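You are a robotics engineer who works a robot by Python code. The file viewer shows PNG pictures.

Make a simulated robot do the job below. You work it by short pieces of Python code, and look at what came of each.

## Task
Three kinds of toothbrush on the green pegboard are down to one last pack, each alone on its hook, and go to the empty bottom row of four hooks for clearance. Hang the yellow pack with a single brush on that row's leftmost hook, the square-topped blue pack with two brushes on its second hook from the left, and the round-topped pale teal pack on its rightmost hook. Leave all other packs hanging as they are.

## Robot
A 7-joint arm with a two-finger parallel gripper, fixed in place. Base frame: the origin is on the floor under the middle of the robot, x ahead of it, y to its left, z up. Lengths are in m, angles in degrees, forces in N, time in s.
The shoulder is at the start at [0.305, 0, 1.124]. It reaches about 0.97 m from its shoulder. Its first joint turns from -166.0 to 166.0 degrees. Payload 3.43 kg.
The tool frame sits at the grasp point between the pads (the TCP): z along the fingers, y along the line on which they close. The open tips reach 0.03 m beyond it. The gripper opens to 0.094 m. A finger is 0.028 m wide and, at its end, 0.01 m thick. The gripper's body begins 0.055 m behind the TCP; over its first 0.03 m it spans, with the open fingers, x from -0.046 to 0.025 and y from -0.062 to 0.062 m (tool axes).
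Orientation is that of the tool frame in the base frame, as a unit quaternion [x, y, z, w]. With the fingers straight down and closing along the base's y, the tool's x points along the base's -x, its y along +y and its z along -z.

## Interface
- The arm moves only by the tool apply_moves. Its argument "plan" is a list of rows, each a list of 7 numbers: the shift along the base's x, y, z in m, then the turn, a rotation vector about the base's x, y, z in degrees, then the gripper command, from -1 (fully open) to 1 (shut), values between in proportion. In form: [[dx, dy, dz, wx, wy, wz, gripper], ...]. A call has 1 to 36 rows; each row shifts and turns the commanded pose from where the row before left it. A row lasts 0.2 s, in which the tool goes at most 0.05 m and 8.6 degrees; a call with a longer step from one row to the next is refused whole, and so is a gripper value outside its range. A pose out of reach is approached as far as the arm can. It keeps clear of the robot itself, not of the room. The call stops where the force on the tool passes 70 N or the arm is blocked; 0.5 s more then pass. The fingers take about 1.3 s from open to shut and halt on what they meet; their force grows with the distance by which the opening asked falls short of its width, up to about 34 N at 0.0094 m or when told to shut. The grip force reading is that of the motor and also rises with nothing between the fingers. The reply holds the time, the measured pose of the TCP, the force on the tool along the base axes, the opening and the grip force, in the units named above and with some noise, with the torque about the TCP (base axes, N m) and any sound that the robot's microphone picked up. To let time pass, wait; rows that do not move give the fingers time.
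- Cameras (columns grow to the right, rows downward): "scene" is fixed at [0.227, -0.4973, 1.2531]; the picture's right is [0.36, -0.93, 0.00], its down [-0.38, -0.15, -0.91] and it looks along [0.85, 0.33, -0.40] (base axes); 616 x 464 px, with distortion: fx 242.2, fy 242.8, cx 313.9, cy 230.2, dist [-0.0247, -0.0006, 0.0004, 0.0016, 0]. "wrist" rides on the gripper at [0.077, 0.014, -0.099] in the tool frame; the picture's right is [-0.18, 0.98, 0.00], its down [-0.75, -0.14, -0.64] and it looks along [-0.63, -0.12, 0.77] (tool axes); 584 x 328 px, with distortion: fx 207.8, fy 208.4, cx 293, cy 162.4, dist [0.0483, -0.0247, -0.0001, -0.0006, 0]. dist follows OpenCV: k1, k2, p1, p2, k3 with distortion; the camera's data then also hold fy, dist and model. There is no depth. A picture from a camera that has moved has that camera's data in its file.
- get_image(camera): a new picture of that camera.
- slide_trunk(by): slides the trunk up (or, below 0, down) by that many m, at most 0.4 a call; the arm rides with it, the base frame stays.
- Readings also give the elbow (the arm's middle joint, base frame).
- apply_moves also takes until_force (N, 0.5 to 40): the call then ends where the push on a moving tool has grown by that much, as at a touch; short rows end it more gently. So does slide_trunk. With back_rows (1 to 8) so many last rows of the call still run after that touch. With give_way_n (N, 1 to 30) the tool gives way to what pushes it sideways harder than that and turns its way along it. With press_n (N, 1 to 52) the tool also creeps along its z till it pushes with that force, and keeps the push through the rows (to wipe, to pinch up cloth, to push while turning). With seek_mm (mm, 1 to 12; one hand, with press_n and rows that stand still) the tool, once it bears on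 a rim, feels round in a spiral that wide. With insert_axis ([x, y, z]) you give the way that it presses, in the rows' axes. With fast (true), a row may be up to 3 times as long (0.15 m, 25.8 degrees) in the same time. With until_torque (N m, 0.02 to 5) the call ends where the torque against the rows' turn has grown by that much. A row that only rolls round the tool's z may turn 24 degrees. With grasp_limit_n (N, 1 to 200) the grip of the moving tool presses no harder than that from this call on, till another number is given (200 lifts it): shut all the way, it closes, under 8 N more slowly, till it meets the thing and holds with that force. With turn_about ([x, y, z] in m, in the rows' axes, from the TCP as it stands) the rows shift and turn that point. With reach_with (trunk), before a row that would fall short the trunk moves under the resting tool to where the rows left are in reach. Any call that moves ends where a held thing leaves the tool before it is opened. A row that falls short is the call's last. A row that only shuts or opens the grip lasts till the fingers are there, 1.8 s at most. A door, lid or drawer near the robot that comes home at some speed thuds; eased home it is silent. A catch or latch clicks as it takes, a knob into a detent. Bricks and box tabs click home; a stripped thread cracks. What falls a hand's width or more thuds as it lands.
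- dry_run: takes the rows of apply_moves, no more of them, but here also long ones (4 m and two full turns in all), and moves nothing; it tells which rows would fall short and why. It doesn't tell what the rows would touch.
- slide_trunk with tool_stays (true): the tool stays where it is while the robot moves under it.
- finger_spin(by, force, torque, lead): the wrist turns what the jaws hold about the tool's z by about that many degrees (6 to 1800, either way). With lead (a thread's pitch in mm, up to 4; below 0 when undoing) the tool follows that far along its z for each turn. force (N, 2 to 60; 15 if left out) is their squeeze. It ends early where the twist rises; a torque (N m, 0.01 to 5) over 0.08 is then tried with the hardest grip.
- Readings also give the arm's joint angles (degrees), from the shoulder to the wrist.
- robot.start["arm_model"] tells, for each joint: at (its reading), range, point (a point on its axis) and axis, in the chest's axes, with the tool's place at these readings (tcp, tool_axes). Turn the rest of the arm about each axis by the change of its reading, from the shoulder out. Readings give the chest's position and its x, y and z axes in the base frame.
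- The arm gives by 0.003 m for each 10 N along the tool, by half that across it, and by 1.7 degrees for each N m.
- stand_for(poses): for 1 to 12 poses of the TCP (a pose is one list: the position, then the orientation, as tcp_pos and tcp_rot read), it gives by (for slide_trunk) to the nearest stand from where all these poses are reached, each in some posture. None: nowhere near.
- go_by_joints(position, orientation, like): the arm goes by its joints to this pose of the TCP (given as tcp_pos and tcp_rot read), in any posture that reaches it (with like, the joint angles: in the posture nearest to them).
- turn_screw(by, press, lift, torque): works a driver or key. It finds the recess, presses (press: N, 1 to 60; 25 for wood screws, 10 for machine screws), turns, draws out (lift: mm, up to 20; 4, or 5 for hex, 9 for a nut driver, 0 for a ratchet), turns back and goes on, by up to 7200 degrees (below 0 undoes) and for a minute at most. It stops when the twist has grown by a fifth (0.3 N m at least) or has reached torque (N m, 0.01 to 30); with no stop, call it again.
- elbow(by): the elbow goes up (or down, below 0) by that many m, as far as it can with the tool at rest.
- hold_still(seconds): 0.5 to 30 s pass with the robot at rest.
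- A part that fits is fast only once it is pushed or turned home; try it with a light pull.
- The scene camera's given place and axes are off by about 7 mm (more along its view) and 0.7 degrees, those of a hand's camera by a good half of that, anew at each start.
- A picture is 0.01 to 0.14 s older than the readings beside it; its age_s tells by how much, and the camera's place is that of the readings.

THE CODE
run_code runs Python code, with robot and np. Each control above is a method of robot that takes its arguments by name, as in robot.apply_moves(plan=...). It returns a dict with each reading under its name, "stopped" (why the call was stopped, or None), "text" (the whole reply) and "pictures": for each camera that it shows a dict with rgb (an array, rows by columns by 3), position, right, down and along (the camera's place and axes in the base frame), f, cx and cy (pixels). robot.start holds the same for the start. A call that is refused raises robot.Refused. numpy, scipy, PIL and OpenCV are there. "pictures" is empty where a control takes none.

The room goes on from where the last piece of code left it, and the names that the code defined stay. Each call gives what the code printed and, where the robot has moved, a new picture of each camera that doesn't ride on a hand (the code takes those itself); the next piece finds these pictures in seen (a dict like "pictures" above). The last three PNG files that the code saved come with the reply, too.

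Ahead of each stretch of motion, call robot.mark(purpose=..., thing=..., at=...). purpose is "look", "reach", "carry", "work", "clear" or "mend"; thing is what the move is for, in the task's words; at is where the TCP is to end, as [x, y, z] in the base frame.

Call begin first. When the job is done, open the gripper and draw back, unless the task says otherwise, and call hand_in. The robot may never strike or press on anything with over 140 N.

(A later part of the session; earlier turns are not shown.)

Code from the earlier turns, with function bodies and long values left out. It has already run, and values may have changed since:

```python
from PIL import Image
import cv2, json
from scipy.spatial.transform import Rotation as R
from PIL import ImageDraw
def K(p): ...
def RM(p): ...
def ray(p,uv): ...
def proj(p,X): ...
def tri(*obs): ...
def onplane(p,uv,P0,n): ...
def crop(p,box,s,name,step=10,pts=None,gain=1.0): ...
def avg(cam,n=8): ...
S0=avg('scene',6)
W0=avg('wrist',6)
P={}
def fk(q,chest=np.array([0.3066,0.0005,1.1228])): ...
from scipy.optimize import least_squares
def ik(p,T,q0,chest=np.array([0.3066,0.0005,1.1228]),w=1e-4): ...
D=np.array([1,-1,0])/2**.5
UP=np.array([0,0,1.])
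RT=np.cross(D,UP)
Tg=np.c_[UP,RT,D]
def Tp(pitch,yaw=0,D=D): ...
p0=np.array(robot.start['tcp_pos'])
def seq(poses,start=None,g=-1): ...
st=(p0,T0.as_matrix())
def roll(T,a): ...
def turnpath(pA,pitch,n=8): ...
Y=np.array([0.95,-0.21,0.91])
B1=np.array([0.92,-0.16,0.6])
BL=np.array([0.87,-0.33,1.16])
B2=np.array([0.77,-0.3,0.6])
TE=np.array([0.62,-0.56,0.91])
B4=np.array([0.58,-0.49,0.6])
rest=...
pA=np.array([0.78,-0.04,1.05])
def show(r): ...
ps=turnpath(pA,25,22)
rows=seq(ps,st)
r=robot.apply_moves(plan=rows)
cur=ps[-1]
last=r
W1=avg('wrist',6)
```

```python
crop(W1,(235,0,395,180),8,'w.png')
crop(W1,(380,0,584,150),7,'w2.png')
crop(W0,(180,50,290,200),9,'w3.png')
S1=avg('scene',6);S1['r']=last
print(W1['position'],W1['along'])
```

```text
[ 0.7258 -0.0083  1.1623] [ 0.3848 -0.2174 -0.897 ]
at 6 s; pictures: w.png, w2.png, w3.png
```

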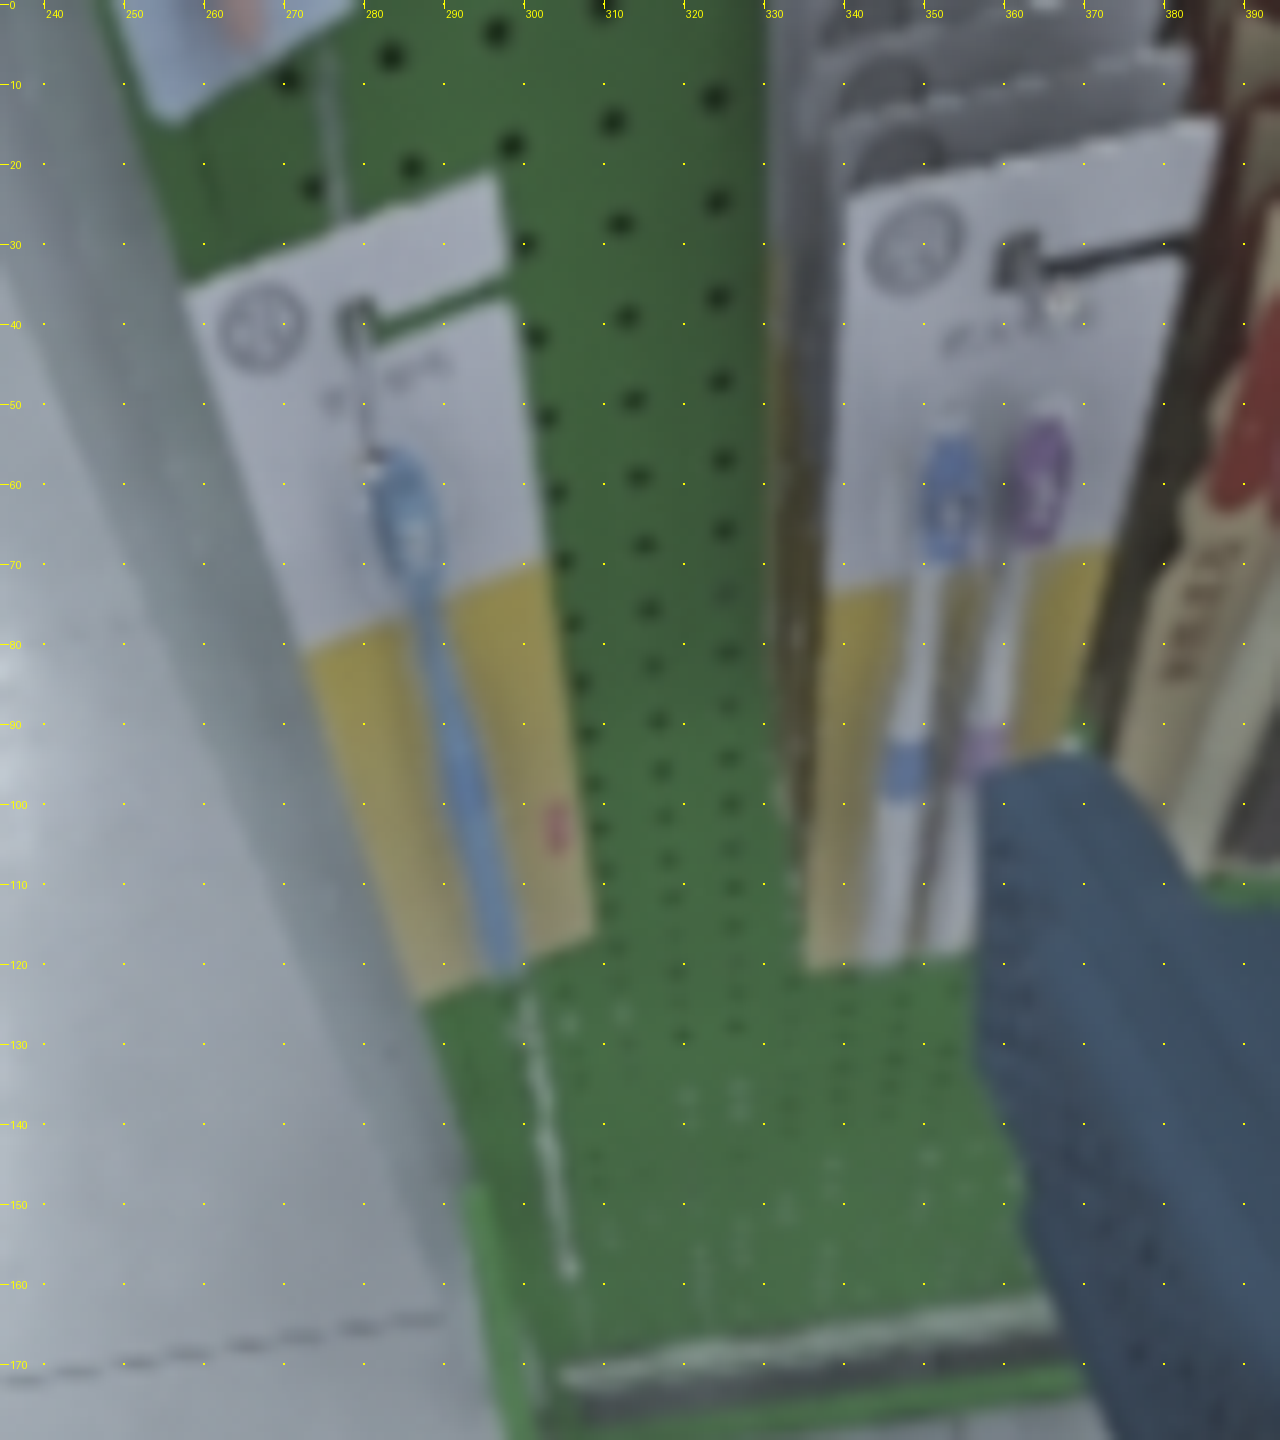

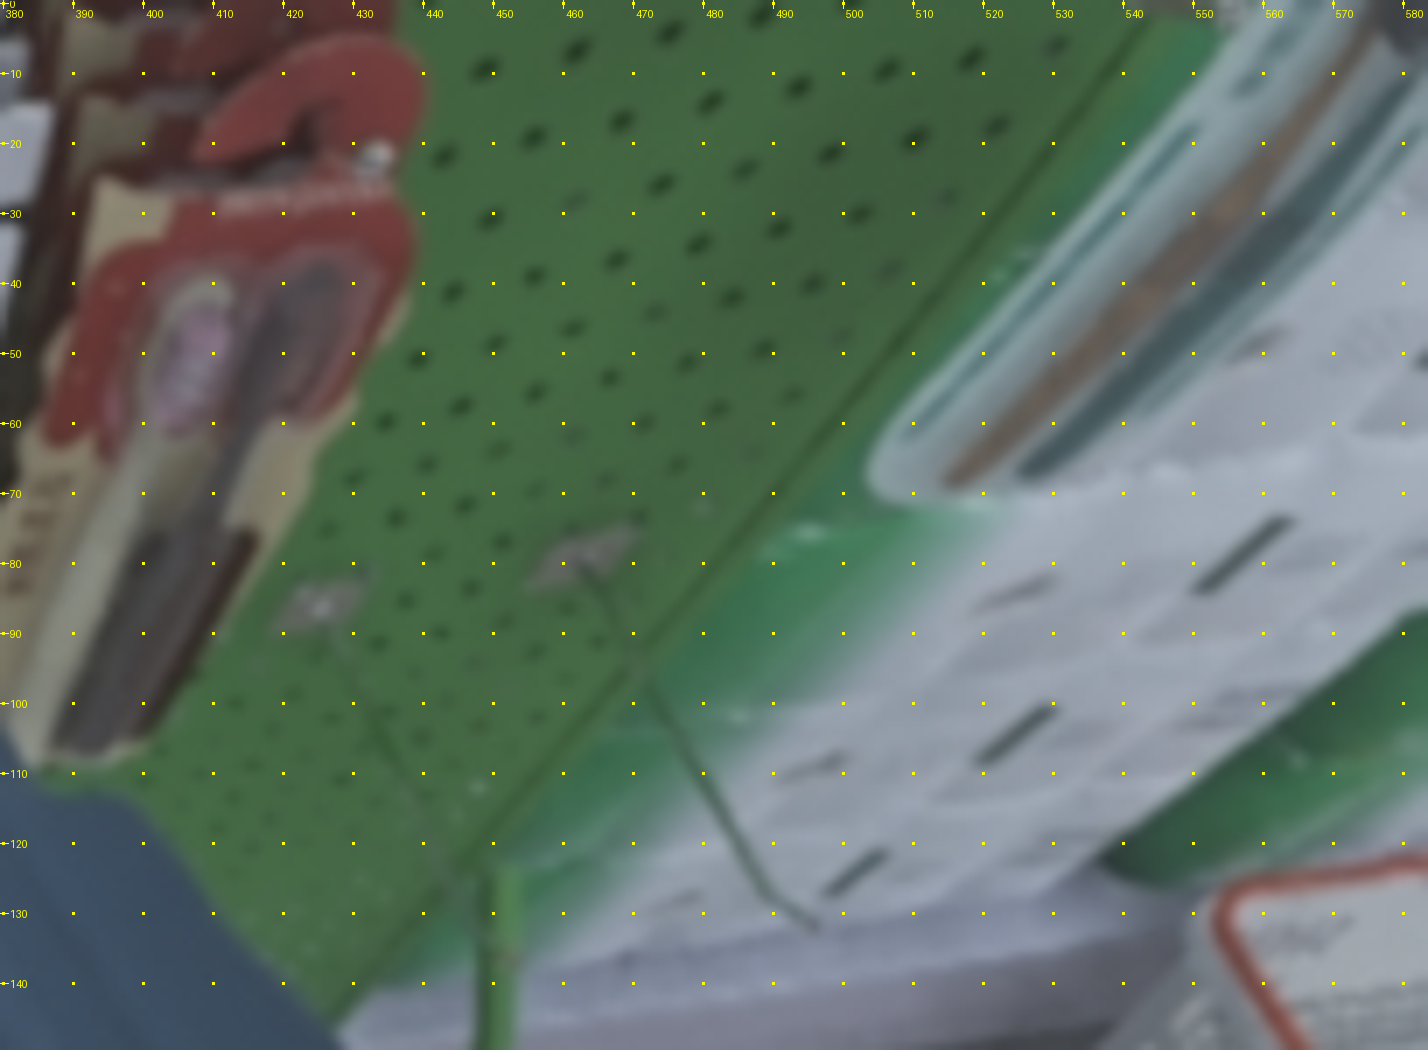

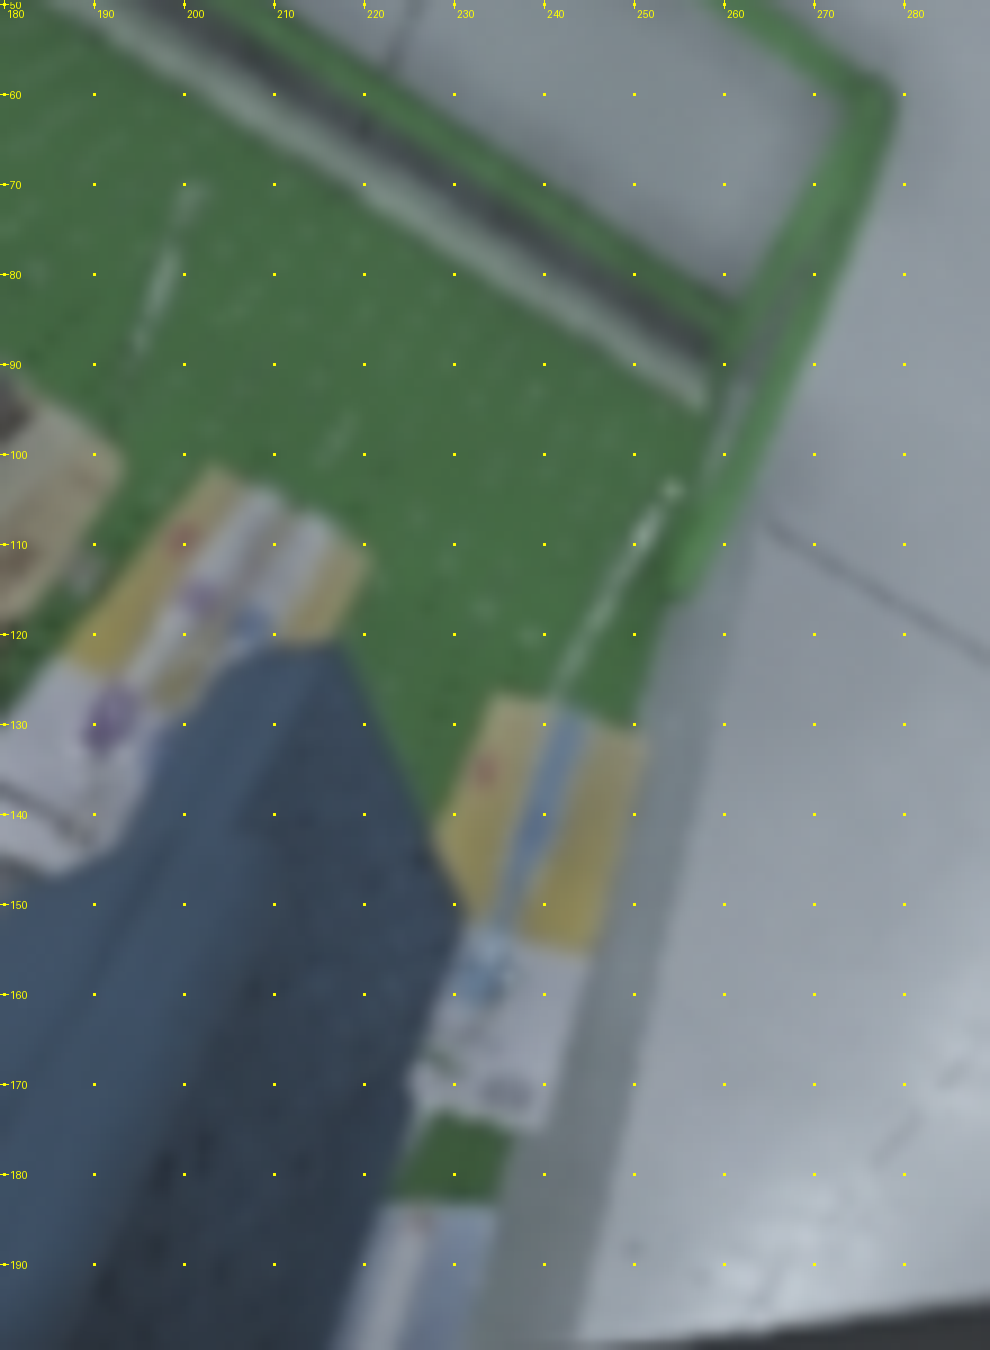

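```python
from scipy import ndimage as ni
V={'S0':S0,'W0':W0,'W1':W1}
OB={'b4tip':{'S0':(365,413.5),'W0':(106.5,13.5),'W1':(496,132)},'b4base':{'W0':(101.3,67.5),'W1':(462.7,79.3)},
'b3tip':{'S0':(345.3,377.5),'W0':(142.5,35.8)},'b3base':{'W0':(134.5,85),'W1':(425.2,86)},
'b2tip':{'S0':(318,330.5),'W0':(201.5,70.5)},'m4tip':{'S0':(349.7,268.3),'W0':(67,79.3)},'bluetip':{'S0':(316,141),'W0':(94.5,235)},
'greenBL':{'S0':(350.5,241),'W0':(120,133.5)},'greenBR':{'S0':(363.7,249),'W0':(90,122)},'pinkBL':{'S0':(379.5,257.5),'W0':(48,109)},'pinkBR':{'S0':(393.5,269.5),'W0':(17,91)},
'yelBR':{'S0':(314.5,273.5),'W0':(234.3,126.5),'W1':(309,116.3)},'yelBL':{'S0':(306.5,267),'W0':(251.5,131.3),'W1':(287,125)},
'yelTL':{'W0':(239.5,175.3),'W1':(257.3,36)},'yelML':{'W0':(245.3,155.7),'W1':(272.3,81.3),'S0':(305.3,234.7)},
'b1tip':{'W0':(254.2,103.9),'W1':(305.8,158.7)},'m1tip':{'S0':(295.5,218.7),'W1':(281.4,57.5),'W0':(234.6,158.7)},
'y2BL':{'W0':(221,111.5),'W1':(335,121)},'strip':{'W0':(257.5,94),'W1':(305,171.7),'S0':(328,362)},'m3tip':{'W0':(152.3,119.3),'W1':(433.7,21.5)}}
def holes(p):
    a=p['rgb'].astype(float);g=a[...,1]
    sm=ni.median_filter(a,size=(9,9,1))
    green=(sm[...,1]>1.25*sm[...,0])&(sm[...,1]>1.25*sm[...,2])
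    g2=(a[...,1]>1.12*a[...,0])&(a[...,1]>1.12*a[...,2])|(g<55)
    green=ni.binary_erosion(green&g2,iterations=4)
    d=(sm[...,1]-ni.gaussian_filter(g,0.8))/sm[...,1].clip(1)
    ys,xs=np.nonzero((d==ni.maximum_filter(d,5))&(d>0.10)&green)
    out=[]
    for y,x in zip(ys,xs):
        w=(d[y-3:y+4,x-3:x+4]-0.4*d[y,x]).clip(0)
        if w.shape!=(7,7):continue
        cy,cx=ni.center_of_mass(w);out.append((x-3+cx,y-3+cy))
    return np.array(out).reshape(-1,2)
H={k:holes(p) for k,p in V.items()};print({k:len(h) for k,h in H.items()})
CAL={'S':np.zeros(6),'W':np.zeros(6)}
def corr(p,c):
    M=RM(p);q=dict(p);q['position']=np.array(p['position'])+M.T@c[:3]
    M2=(M.T@R.from_rotvec(c[3:]).as_matrix()).T;q['right'],q['down'],q['along']=M2;return q
def C(k): return corr(V[k],CAL[k[0]]+DV.get(k,0))
DV={}
def rays(p,uv):
    n=cv2.undistortPoints(np.array(uv,float).reshape(-1,1,2),K(p),np.array(p['dist'],float))[:,0]
    for i in range(5):
        pr=cv2.projectPoints(np.c_[n,np.ones(len(n))],np.zeros(3),np.zeros(3),K(p),np.array(p['dist'],float))[0][:,0]
        n=n+(np.array(uv,float).reshape(-1,2)-pr)/p['f']
    return np.c_[n,np.ones(len(n))]@RM(p)
def ba0():
    names=list(OB)
    X0=np.array([tri(*[(V[k],uv) for k,uv in OB[n].items()])[0] for n in names])
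    def f(x):
        cs={k:corr(p,x[:6] if k[0]=='S' else x[6:12]) for k,p in V.items()};X=x[12:].reshape(-1,3)
        r=[x[:3]/.005,x[3:6]/np.radians(.5),x[6:9]/.003,x[9:12]/np.radians(.3)]
        for n,P_ in zip(names,X):
            for k,uv in OB[n].items(): r.append((proj(cs[k],P_)[0]-uv)/.5)
        return np.concatenate(r)
    s=least_squares(f,np.r_[np.zeros(12),X0.ravel()],loss='soft_l1')
    CAL['S']=s.x[:6];CAL['W']=s.x[6:12]
ba0();print(CAL)
for n in OB:
    X,r_=tri(*[(C(k),uv) for k,uv in OB[n].items()]);P[n]=X;print(n,X,np.array([X@RT,X@D]),r_)
import matplotlib;matplotlib.use('Agg');import matplotlib.pyplot as plt
plt.figure(figsize=(12,12))
for k in V:
    p=C(k);d=rays(p,H[k]);X=p['position']+d*(((P['b3base']-p['position'])@D+.002)/(d@D))[:,None]
    plt.plot(X@RT,X[:,2],'.',label=k)
plt.axis([-.6,.1,.6,1.5]);plt.legend();plt.savefig('h.png')
```

```text
{'S0': 332, 'W0': 70, 'W1': 75}
{'S': array([ 0.0015, -0.0031, -0.0018,  0.0062,  0.0034, -0.0059]), 'W': array([0.0043, 0.0013, 0.0013, 0.    , 0.0059, 0.0026])}
b4tip [ 0.587  -0.4908  0.6483] [-0.068   0.7621] [[0.1, -0.2], [-0.1, -0.4], [-0.2, -0.1]]
b4base [ 0.7136 -0.6217  0.6378] [-0.065   0.9442] [[-0.0, 0.2], [0.1, 0.2]]
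b3tip [ 0.6557 -0.4257  0.6489] [-0.1627  0.7647] [[-0.0, 0.0], [-0.0, 0.0]]
b3base [ 0.7847 -0.5556  0.6345] [-0.162   0.9477] [[-0.0, 0.1], [0.1, 0.1]]
b2tip [ 0.7786 -0.302   0.6479] [-0.337   0.7641] [[-0.5, 0.4], [-0.2, 0.6]]
m4tip [ 0.6789 -0.4097  0.9684] [-0.1903  0.7698] [[-0.2, 0.2], [-0.2, 0.3]]
bluetip [ 0.8241 -0.2735  1.2201] [-0.3893  0.7761] [[0.0, -0.0], [0.0, -0.0]]
greenBL [ 0.7976 -0.3838  0.9773] [-0.2926  0.8354] [[0.2, -0.2], [0.2, -0.3]]
greenBR [ 0.7615 -0.4246  0.9787] [-0.2382  0.8387] [[-0.0, 0.0], [-0.0, 0.1]]
pinkBL [ 0.716  -0.4681  0.99  ] [-0.1753  0.8373] [[0.5, -0.6], [0.5, -0.7]]
pinkBR [ 0.6737 -0.5     0.9899] [-0.1228  0.8299] [[-0.1, 0.2], [-0.1, 0.2]]
yelBR [ 0.9432 -0.2284  0.7479] [-0.5054  0.8284] [[0.2, -0.1], [0.3, -0.1], [0.3, -0.1]]
yelBL [ 0.9753 -0.1804  0.7444] [-0.5621  0.8172] [[-0.3, 0.3], [-0.2, 0.3], [-0.1, -0.1]]
yelTL [ 0.971  -0.1768  0.972 ] [-0.5616  0.8116] [[-0.1, -0.1], [-0.2, 0.0]]
yelML [ 0.9738 -0.1781  0.8846] [-0.5627  0.8146] [[-0.4, 0.2], [-0.3, 0.4], [-0.1, 0.0]]
b1tip [ 0.9103 -0.1599  0.6675] [-0.5306  0.7568] [[0.0, -0.0], [-0.0, -0.0]]
m1tip [ 0.9172 -0.1686  0.9669] [-0.5293  0.7677] [[0.3, -0.2], [0.5, -1.3], [0.9, -0.7]]
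y2BL [ 0.8883 -0.2568  0.7371] [-0.4466  0.8097] [[0.0, 0.1], [0.1, 0.1]]
strip [ 1.0679 -0.2606  0.1377] [-0.5709  0.9394] [[0.4, -0.3], [0.2, -0.2], [0.3, -0.2]]
m3tip [ 0.7825 -0.3018  0.9702] [-0.3399  0.7667] [[0.0, 0.2], [0.2, 0.2]]
Traceback (most recent call last):
  File "code10", line 53, in <module>
    import matplotlib;matplotlib.use('Agg');import matplotlib.pyplot as plt
    ^^^^^^^^^^^^^^^^^
ModuleNotFoundError: No module named 'matplotlib'
at 6 s; pictures: none, as the robot has not moved
```

```python
im=Image.new('RGB',(1120,1440),'white');dr=ImageDraw.Draw(im)
G={}
for k,col in zip(V,('red','blue','green')):
    p=C(k);d=rays(p,H[k]);X=p['position']+d*((0.947-p['position']@D)/(d@D))[:,None]
    G[k]=np.c_[X@RT,X[:,2]]
    for u,z in G[k]:
        a,b=(u+.6)*1600,(1.5-z)*1600;dr.ellipse([a-3,b-3,a+3,b+3],fill=col)
    for ax in(0,1):
        ss=np.linspace(.02,.03,500);c=np.array([np.exp(2j*np.pi*G[k][:,ax]/s_).mean() for s_ in ss]);i=np.abs(c).argmax();print(k,ax,ss[i],abs(c[i]))
im.save('h.png')
```

```text
S0 0 0.02472945891783567 0.953316026402914
S0 1 0.02488977955911824 0.8116653591200762
W0 0 0.024909819639278557 0.9927510523812145
W0 1 0.02496993987975952 0.9638369159386743
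W1 0 0.024829659318637273 0.971581166318162
W1 1 0.024949899799599197 0.9029844674721135
at 6 s; pictures: h.png
```

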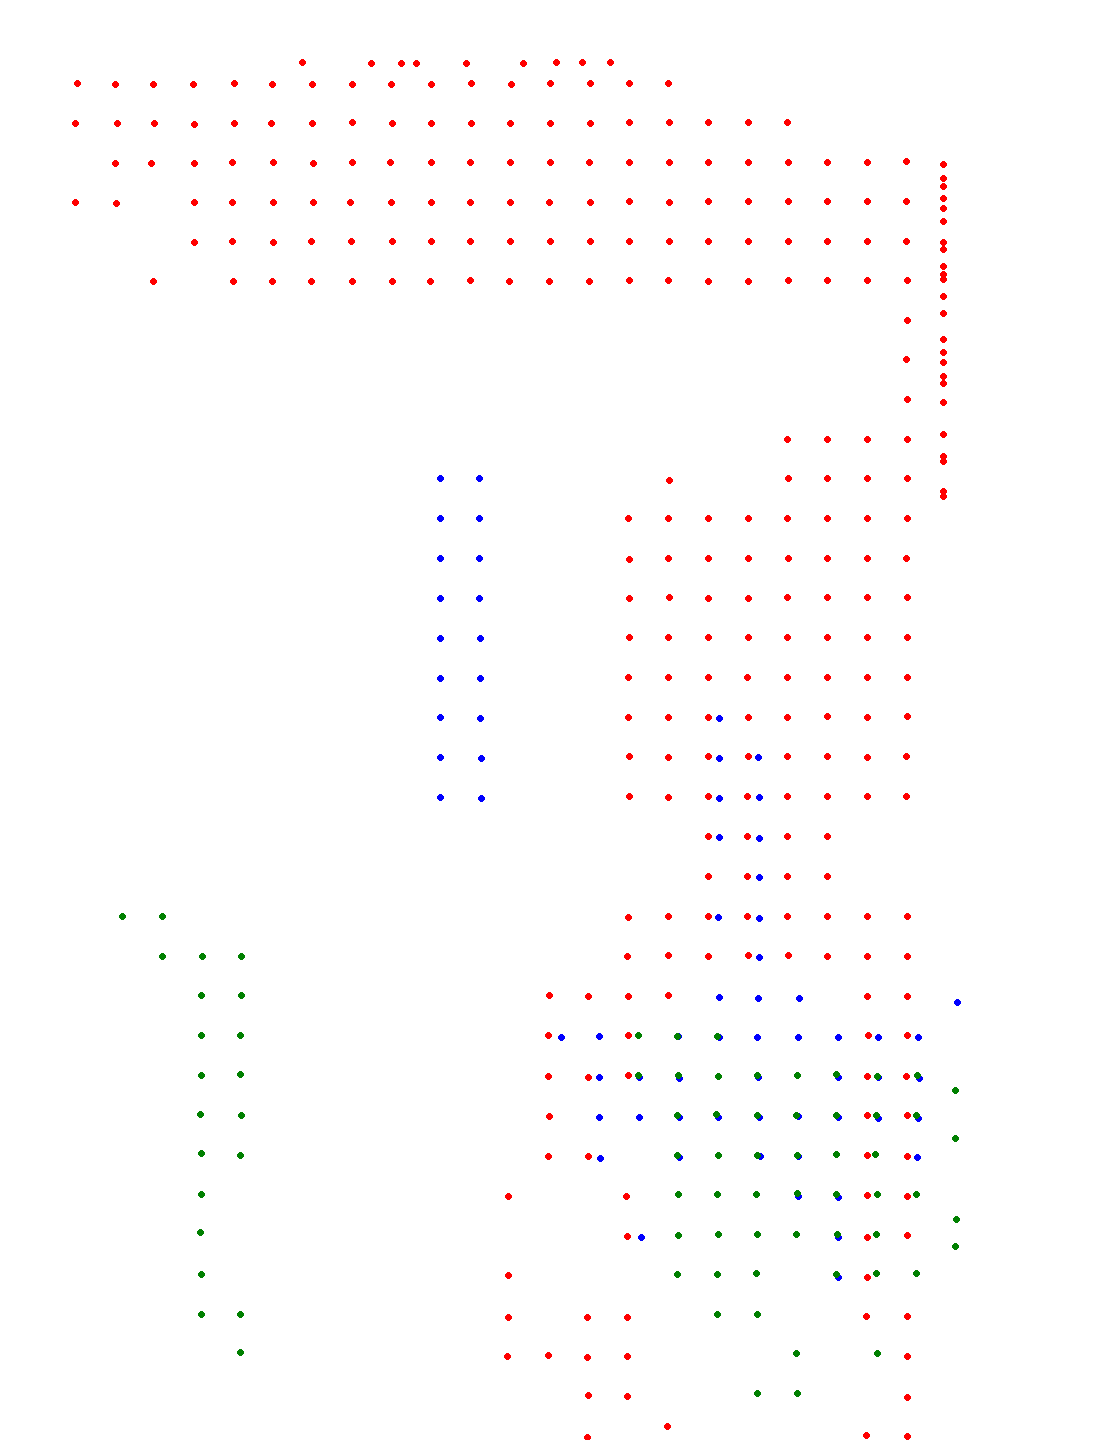

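```python
BD=np.array([0.0,0.951,-0.0262,0.8523])  # yaw, depth, u0, z0
def bpt(b,ij):
    r_=R.from_rotvec([0,0,b[0]]);o=b[1]*D+b[2]*RT+b[3]*UP
    return o+np.outer(ij[:,0]*.025,r_.apply(RT))+np.outer(ij[:,1]*.025,UP)
def ba(tol=.3,verbose=True):
    global BD
    names=[n for n in OB if len(OB[n])>1];ks=list(V);M={}
    r_=R.from_rotvec([0,0,BD[0]]);n_=r_.apply(D);t_=r_.apply(RT);o=bpt(BD,np.zeros((1,2)))[0]
    for k in ks:
        if k not in H: H[k]=holes(V[k])
        if len(H[k])==0: continue
        p=C(k);d=rays(p,H[k]);X=p['position']+d*(((o-p['position'])@n_)/(d@n_))[:,None]
        ij=np.c_[(X-o)@t_,(X-o)[:,2]]/.025;ok=(np.abs(ij-ij.round()).max(1)<tol)&(ij[:,0]<.5)&(ij[:,0]>-21.5)&(X[:,2]<1.455)&(X[:,2]>.2)
        if ok.any(): M[k]=(ij.round()[ok],H[k][ok])
    X0=np.array([tri(*[(C(k),uv) for k,uv in OB[n].items()])[0] for n in names]);nv=len(ks)
    def cams(x): return {k:corr(V[k],(x[:6] if k[0]=='S' else x[6:12])+x[16+6*i:22+6*i]) for i,k in enumerate(ks)}
    def f(x):
        cs=cams(x);X=x[16+6*nv:].reshape(-1,3)
        r=[x[:3]/.006,x[3:6]/np.radians(.5),x[6:9]/.003,x[9:12]/np.radians(.3),(x[16:16+6*nv].reshape(-1,6)/np.r_[[.0004]*3,[.0007]*3]).ravel()]
        for k,(ij,uv) in M.items():
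            e=((proj(cs[k],bpt(x[12:16],ij))-uv)/.35).ravel();r.append(e/(1+e**2/4)**.25)
        for n,P_ in zip(names,X):
            for k,uv in OB[n].items():
                e=(proj(cs[k],P_)[0]-uv)/.6;r.append(e/(1+e**2/4)**.25)
        return np.concatenate(r)
    s=least_squares(f,np.r_[CAL['S'],CAL['W'],BD,np.concatenate([DV.get(k,np.zeros(6)) for k in ks]),X0.ravel()],max_nfev=15)
    CAL['S']=s.x[:6];CAL['W']=s.x[6:12];BD=s.x[12:16]
    for i,k in enumerate(ks):DV[k]=s.x[16+6*i:22+6*i]
    sd=np.sqrt(np.diag(np.linalg.inv(s.jac.T@s.jac)))
    if verbose:
        print(CAL,BD,'sd',sd[6:16])
        for k,(ij,uv) in M.items():print(k,len(ij),'med',np.median(np.linalg.norm(proj(C(k),bpt(BD,ij))-uv,axis=1)).round(2),DV[k])
def B(X): X=np.array(X,float);return np.stack([X@RT,X@D,X[...,2]],-1)
def Wd(u,d,z): return u*RT+d*D+z*UP
def pts(names=None):
    for n in names or OB:
        if len(OB[n])<2: continue
        X,r_=tri(*[(C(k),uv) for k,uv in OB[n].items()]);P[n]=X;print(n,B(X),r_)
ba(.35,False);ba(.2);pts()
```

```text
{'S': array([ 0.0056,  0.0029, -0.0099,  0.01  ,  0.004 , -0.0088]), 'W': array([ 0.004 ,  0.0013,  0.0014, -0.0005,  0.0057,  0.0004])} [ 0.0014  0.9507 -0.0247  0.8506] sd [0.0006 0.0008 0.0027 0.0011 0.0007 0.0014 0.0021 0.0017 0.0008 0.0023]
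S0 294 med 0.11 [ 0.      0.     -0.      0.0001  0.     -0.0001]
W0 67 med 0.11 [ 0.0001  0.      0.     -0.0001  0.0001 -0.0003]
W1 70 med 0.13 [ 0.      0.     -0.      0.0001 -0.      0.0003]
b4tip [-0.0623  0.7675  0.6403] [[0.1, -0.3], [-0.4, -0.9], [-0.7, -0.3]]
b4base [-0.0629  0.9484  0.6348] [[0.0, -0.0], [-0.0, -0.0]]
b3tip [-0.1586  0.7708  0.64  ] [[0.1, -0.1], [0.0, -0.1]]
b3base [-0.1601  0.9523  0.6305] [[0.0, -0.1], [-0.1, -0.1]]
b2tip [-0.3353  0.7698  0.6394] [[-0.5, 0.4], [-0.2, 0.6]]
m4tip [-0.1869  0.7753  0.9635] [[-0.1, 0.1], [-0.1, 0.1]]
bluetip [-0.389   0.7802  1.2195] [[-0.0, 0.1], [-0.2, 0.2]]
greenBL [-0.2908  0.8416  0.973 ] [[0.2, -0.2], [0.2, -0.3]]
greenBR [-0.2357  0.8452  0.9742] [[0.0, -0.0], [0.0, -0.0]]
pinkBL [-0.1718  0.844   0.9856] [[0.5, -0.6], [0.6, -0.8]]
pinkBR [-0.1186  0.8366  0.9853] [[-0.0, 0.0], [-0.0, 0.0]]
yelBR [-0.506   0.8342  0.7411] [[0.1, -0.0], [0.3, -0.1], [0.3, -0.3]]
yelBL [-0.5635  0.8226  0.7375] [[-0.4, 0.4], [-0.2, 0.3], [-0.1, -0.4]]
yelTL [-0.5627  0.8149  0.9697] [[-0.0, -0.0], [-0.1, 0.0]]
yelML [-0.5641  0.8198  0.8798] [[-0.3, 0.2], [-0.2, 0.3], [-0.1, 0.1]]
b1tip [-0.5319  0.7647  0.6522] [[0.1, -0.2], [-0.1, -0.3]]
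m1tip [-0.5303  0.7722  0.9631] [[0.3, -0.2], [0.6, -1.1], [0.9, -0.6]]
y2BL [-0.4462  0.8158  0.7289] [[0.0, 0.0], [0.0, 0.0]]
strip [-0.572   0.9467  0.1249] [[0.5, -0.3], [0.2, -0.7], [-0.1, 0.0]]
m3tip [-0.3394  0.7691  0.9689] [[0.0, 0.0], [0.0, 0.0]]
at 6 s; pictures: none, as the robot has not moved
```

```python
Sa=dict(S0);Sa['rgb']=((S0['rgb'].astype(float)+S1['rgb'])/2).astype(np.uint8)
crop(Sa,(375,270,480,330),14,'s.png',step=5,gain=1.2)
crop(Sa,(288,125,388,240),12,'s2.png',step=5,gain=1.3)
crop(S1,(130,160,270,230),10,'s3.png',step=10,gain=1.8)
def onu(k,uv,u): return B(onplane(C(k),uv,u*RT,RT))
def ond(k,uv,d): return B(onplane(C(k),uv,d*D,D))
def onz(k,uv,z): return B(onplane(C(k),uv,z*UP,UP))
for n,uv in dict(m5=(463,289.2),t5=(448.5,152),m4=(408.5,255),b2=(362.5,316.5),b4=(423.5,387)).items(): print(n,ond('S0',uv,0.948))
for uv in((257.3,36),(296.3,20.7)):print(onz('W1',uv,0.9697))
for uv in((287,125),(309,116.3)):print(onz('W1',uv,0.739))
for uv in((272.3,81.3),(303,70)):print(onz('W1',uv,0.88))
for uv in((274.8,7),(276.7,26),(279,40),(280.7,53)):print(onz('W1',uv,0.955))
```

```text
m5 [-0.0368  0.948   0.9591]
t5 [-0.137   0.948   1.2119]
m4 [-0.1874  0.948   0.9597]
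b2 [-0.3381  0.948   0.6325]
b4 [-0.0568  0.948   0.6326]
[-0.5626  0.8148  0.9697]
[-0.5043  0.8293  0.9697]
[-0.5631  0.8204  0.739 ]
[-0.5067  0.8351  0.739 ]
[-0.5636  0.8202  0.88  ]
[-0.505   0.8332  0.88  ]
[-0.5362  0.9003  0.955 ]
[-0.5356  0.8513  0.955 ]
[-0.5338  0.8182  0.955 ]
[-0.5329  0.79    0.955 ]
at 6 s; pictures: s.png, s2.png, s3.png
```

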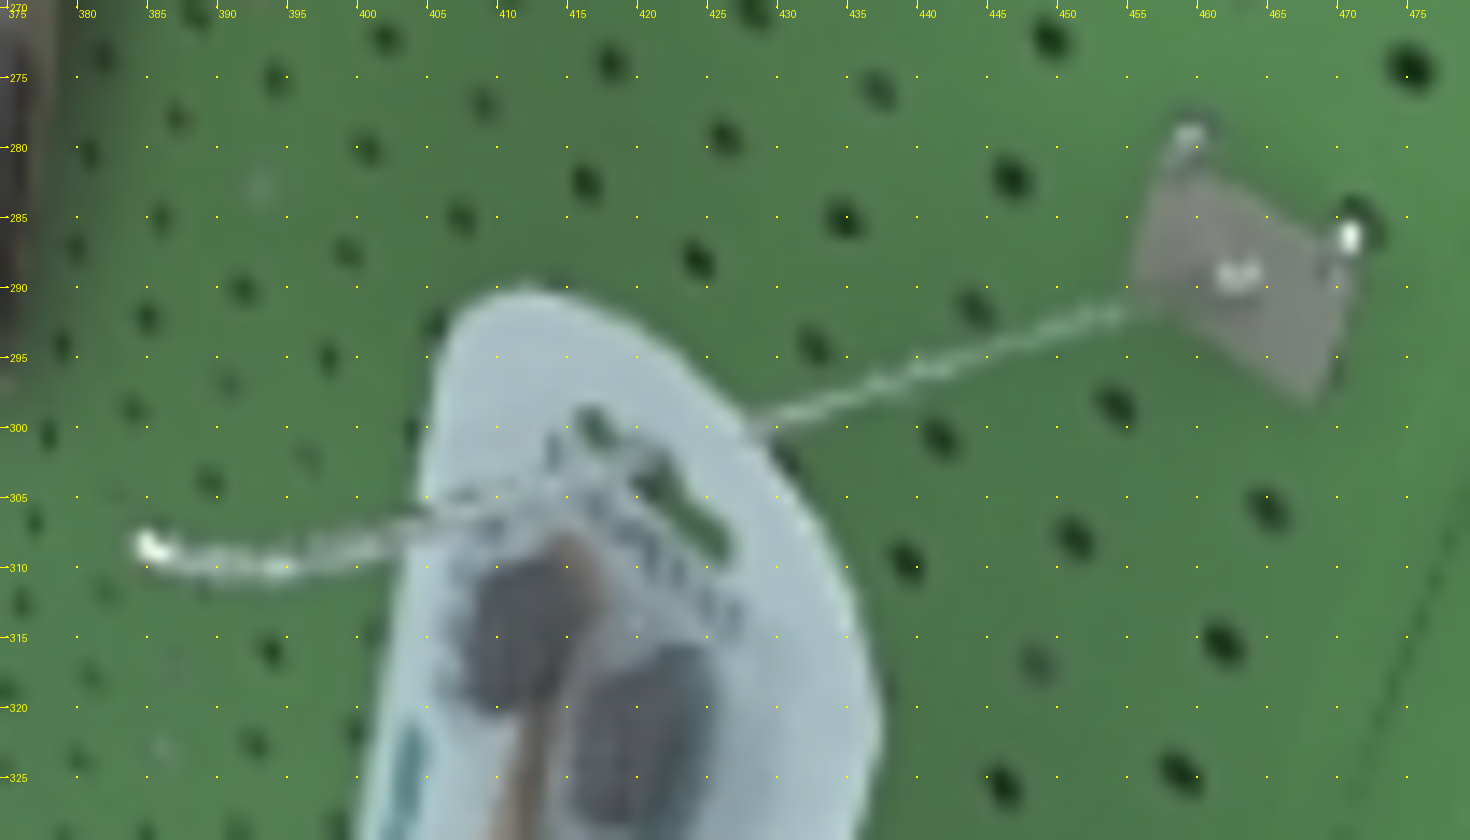

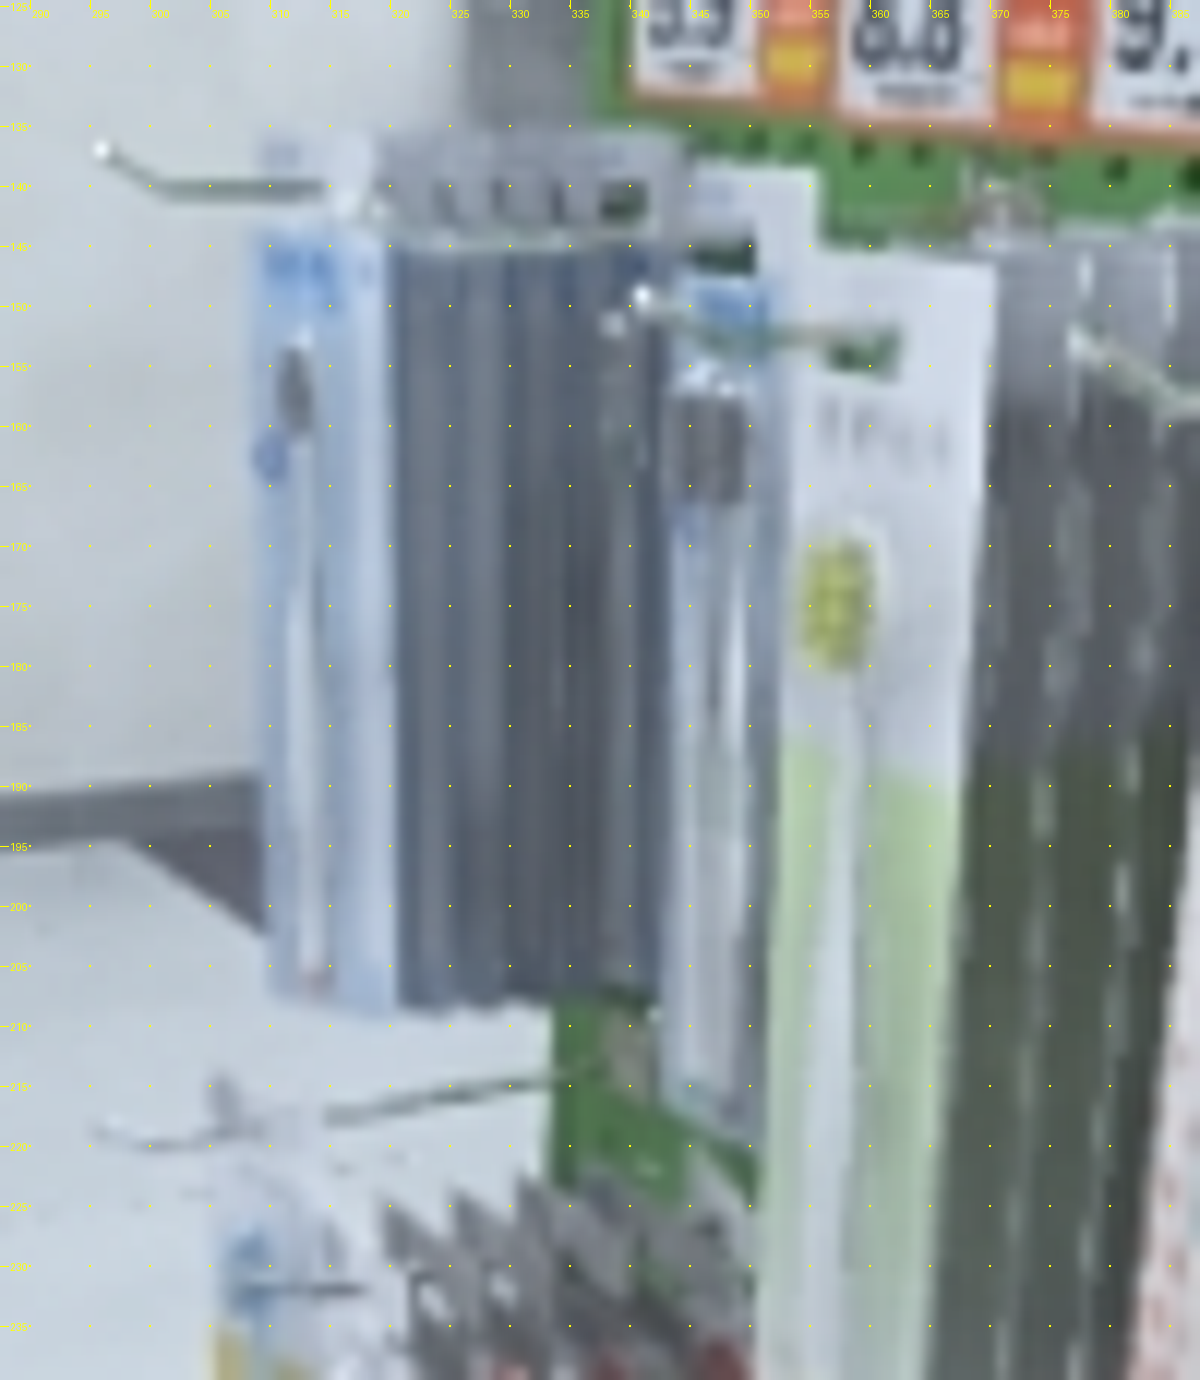

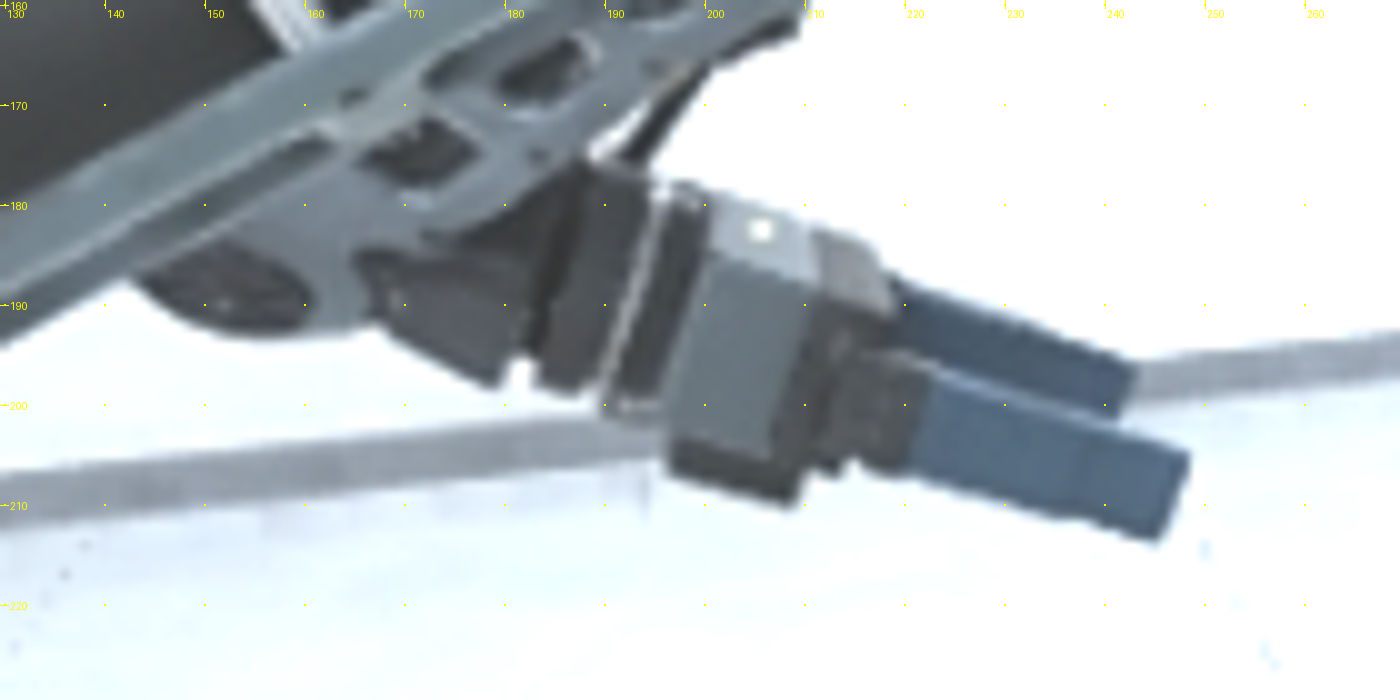

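```python
print('m5');[print(onu('S0',uv,-0.0372)) for uv in((384.8,308.4),(389,309.7),(393,310),(400,308.7),(420,303),(430,299.7),(440,296.4),(453,292.2))]
print('t1');[print(onu('S0',uv,-0.537)) for uv in((296,137),(301,140.3),(313,140.2))]
print('t3');[print(onu('S0',uv,-0.3872)) for uv in((316.3,141),(323,144.7),(335,144.6),(366,142.8))]
print('m1');[print(onu('S0',uv,-0.535)) for uv in((295.5,218.7),(301,220),(307,219),(316,217.6),(332,214.8))]
print('m4');[print(onu('S0',uv,-0.1872)) for uv in((349.7,268.3),(357,269.6),(380,263.5))]
print('b4');[print(onu('S0',uv,-0.0622)) for uv in((365,413.5),(371,413.5),(398,398))]
print('t1 bottom',tri((C('S0'),(310.3,207.3)),(C('W1'),(254,16)),(C('W0'),(234.7,183.7))),B(tri((C('S0'),(310.3,207.3)),(C('W1'),(254,16)))[0]))
def gcmd(gap): return float(np.clip(1-2*gap/0.094,-1,1))
grip=-1
def mkrows(wps,start=None):
    # wps: (udz, T, grip, step)
    p,T=start or cur;rows=[]
    for udz,T2,g,step in wps:
        p2=Wd(*udz);rv=R.from_matrix(T2@T.T).as_rotvec(degrees=True)
        n=max(1,int(np.ceil(np.linalg.norm(p2-p)/step-1e-6)),int(np.ceil(np.linalg.norm(rv)/7)))
        rows+=[[*((p2-p)/n),*(rv/n),g]]*n;p,T=p2,T2
    return rows,(p,T)
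def go(wps,**kw):
    global cur,last
    rows,end=mkrows(wps);r=robot.apply_moves(plan=rows,**kw);last=r
    cur=end if not r['stopped'] else (np.array(r['tcp_pos']),R.from_quat(r['tcp_rot']).as_matrix())
    print(len(rows),'rows; udz',B(r['tcp_pos']),'aim',B(end[0]),'roterr',(R.from_quat(r['tcp_rot'])*R.from_matrix(end[1]).inv()).as_rotvec(degrees=True));print(r['text'].split('trunk travel')[0], r['text'].split(']]')[-1])
    return r
def snap(name,cam='wrist',n=5,keep=True):
    p=avg(cam,n);p['r']=last
    if keep: V[name]=p
    return p
TY=Tp(0,13)
gy=B(Wd(-0.534,0.824,0.914)-0.012*TY[:,2]);print(gy)
pre=B(Wd(*gy)-0.065*TY[:,2])
rows,_=mkrows([(pre,TY,gcmd(.082),.03),(gy,TY,gcmd(.082),.03)]);print(robot.dry_run(plan=rows)['text'])
```

```text
m5
[-0.0372  0.7499  0.9795]
[-0.0372  0.7597  0.9734]
[-0.0372  0.7688  0.9695]
[-0.0372  0.7846  0.9668]
[-0.0372  0.8318  0.9633]
[-0.0372  0.8567  0.9626]
[-0.0372  0.8829  0.9618]
[-0.0372  0.919   0.9604]
t1
[-0.537   0.7803  1.2235]
[-0.537   0.7964  1.2138]
[-0.537   0.8368  1.2136]
t3
[-0.3872  0.7803  1.2198]
[-0.3872  0.7994  1.2106]
[-0.3872  0.8343  1.2102]
[-0.3872  0.9313  1.2133]
m1
[-0.535   0.7727  0.9608]
[-0.535   0.7928  0.9531]
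[-0.535   0.8154  0.9536]
[-0.535   0.8501  0.9539]
[-0.535   0.9144  0.9558]
m4
[-0.1872  0.7757  0.9634]
[-0.1872  0.7957  0.9551]
[-0.1872  0.8601  0.9559]
b4
[-0.0622  0.7673  0.6394]
[-0.0622  0.7861  0.6258]
[-0.0622  0.8675  0.6319]
t1 bottom (array([ 0.9906, -0.1951,  0.9838]), [[-0.3, 0.4], [-0.0, -0.6], [-0.2, 0.5]]) [-0.5629  0.8392  0.984 ]
[-0.5313  0.8123  0.914 ]
every row is in reach
at 6 s; pictures: scene
```

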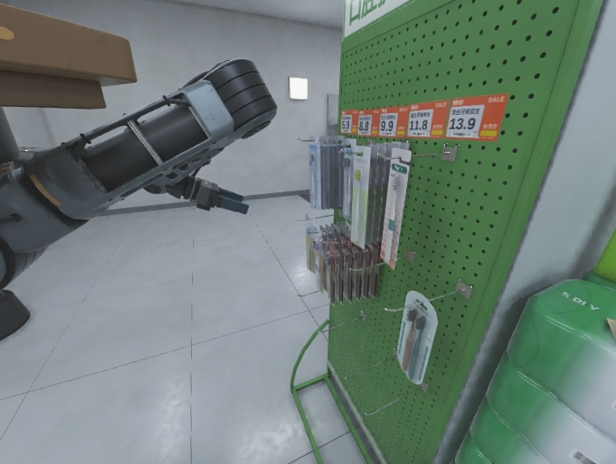

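```python
pre=B(Wd(*gy)-0.075*TY[:,2])
robot.mark(purpose='reach',thing='yellow pack with a single brush',at=Wd(*gy).tolist())
go([(pre,TY,gcmd(.082),.025)])
W2=snap('W2');S2=snap('S2','scene',keep=False)
crop(W2,(0,0,584,328),3,'w.png',step=20)
crop(W2,(200,0,340,200),7,'w2.png',step=10)
crop(S2,(190,170,350,290),8,'s.png',step=10,gain=1.2)
```

```text
9 rows; udz [-0.5127  0.7361  0.9175] aim [-0.5144  0.7392  0.914 ] roterr [ 0.0114  0.3337 -0.0799]
clock: 8.0
tcp_pos: [0.883, -0.158, 0.9175]
tcp_rot: [0.682, -0.195, 0.678, 0.196]
ft_force: [0.8, -0.5, 0.5]
ft_torque: [0.0, 0.0, 0.01]
finger_gap: 0.0817
finger_force: 0.1
joint angles: [50.7, 98.2, -130.9, 119.3, -6.1, -99.7, -50.0]
elbow: [0.5852, -0.2944, 1.1555]
joints allow a turn about the tool's z of: [310.0, -140.0]
at 8 s; pictures: scene, w.png, w2.png, s.png
```

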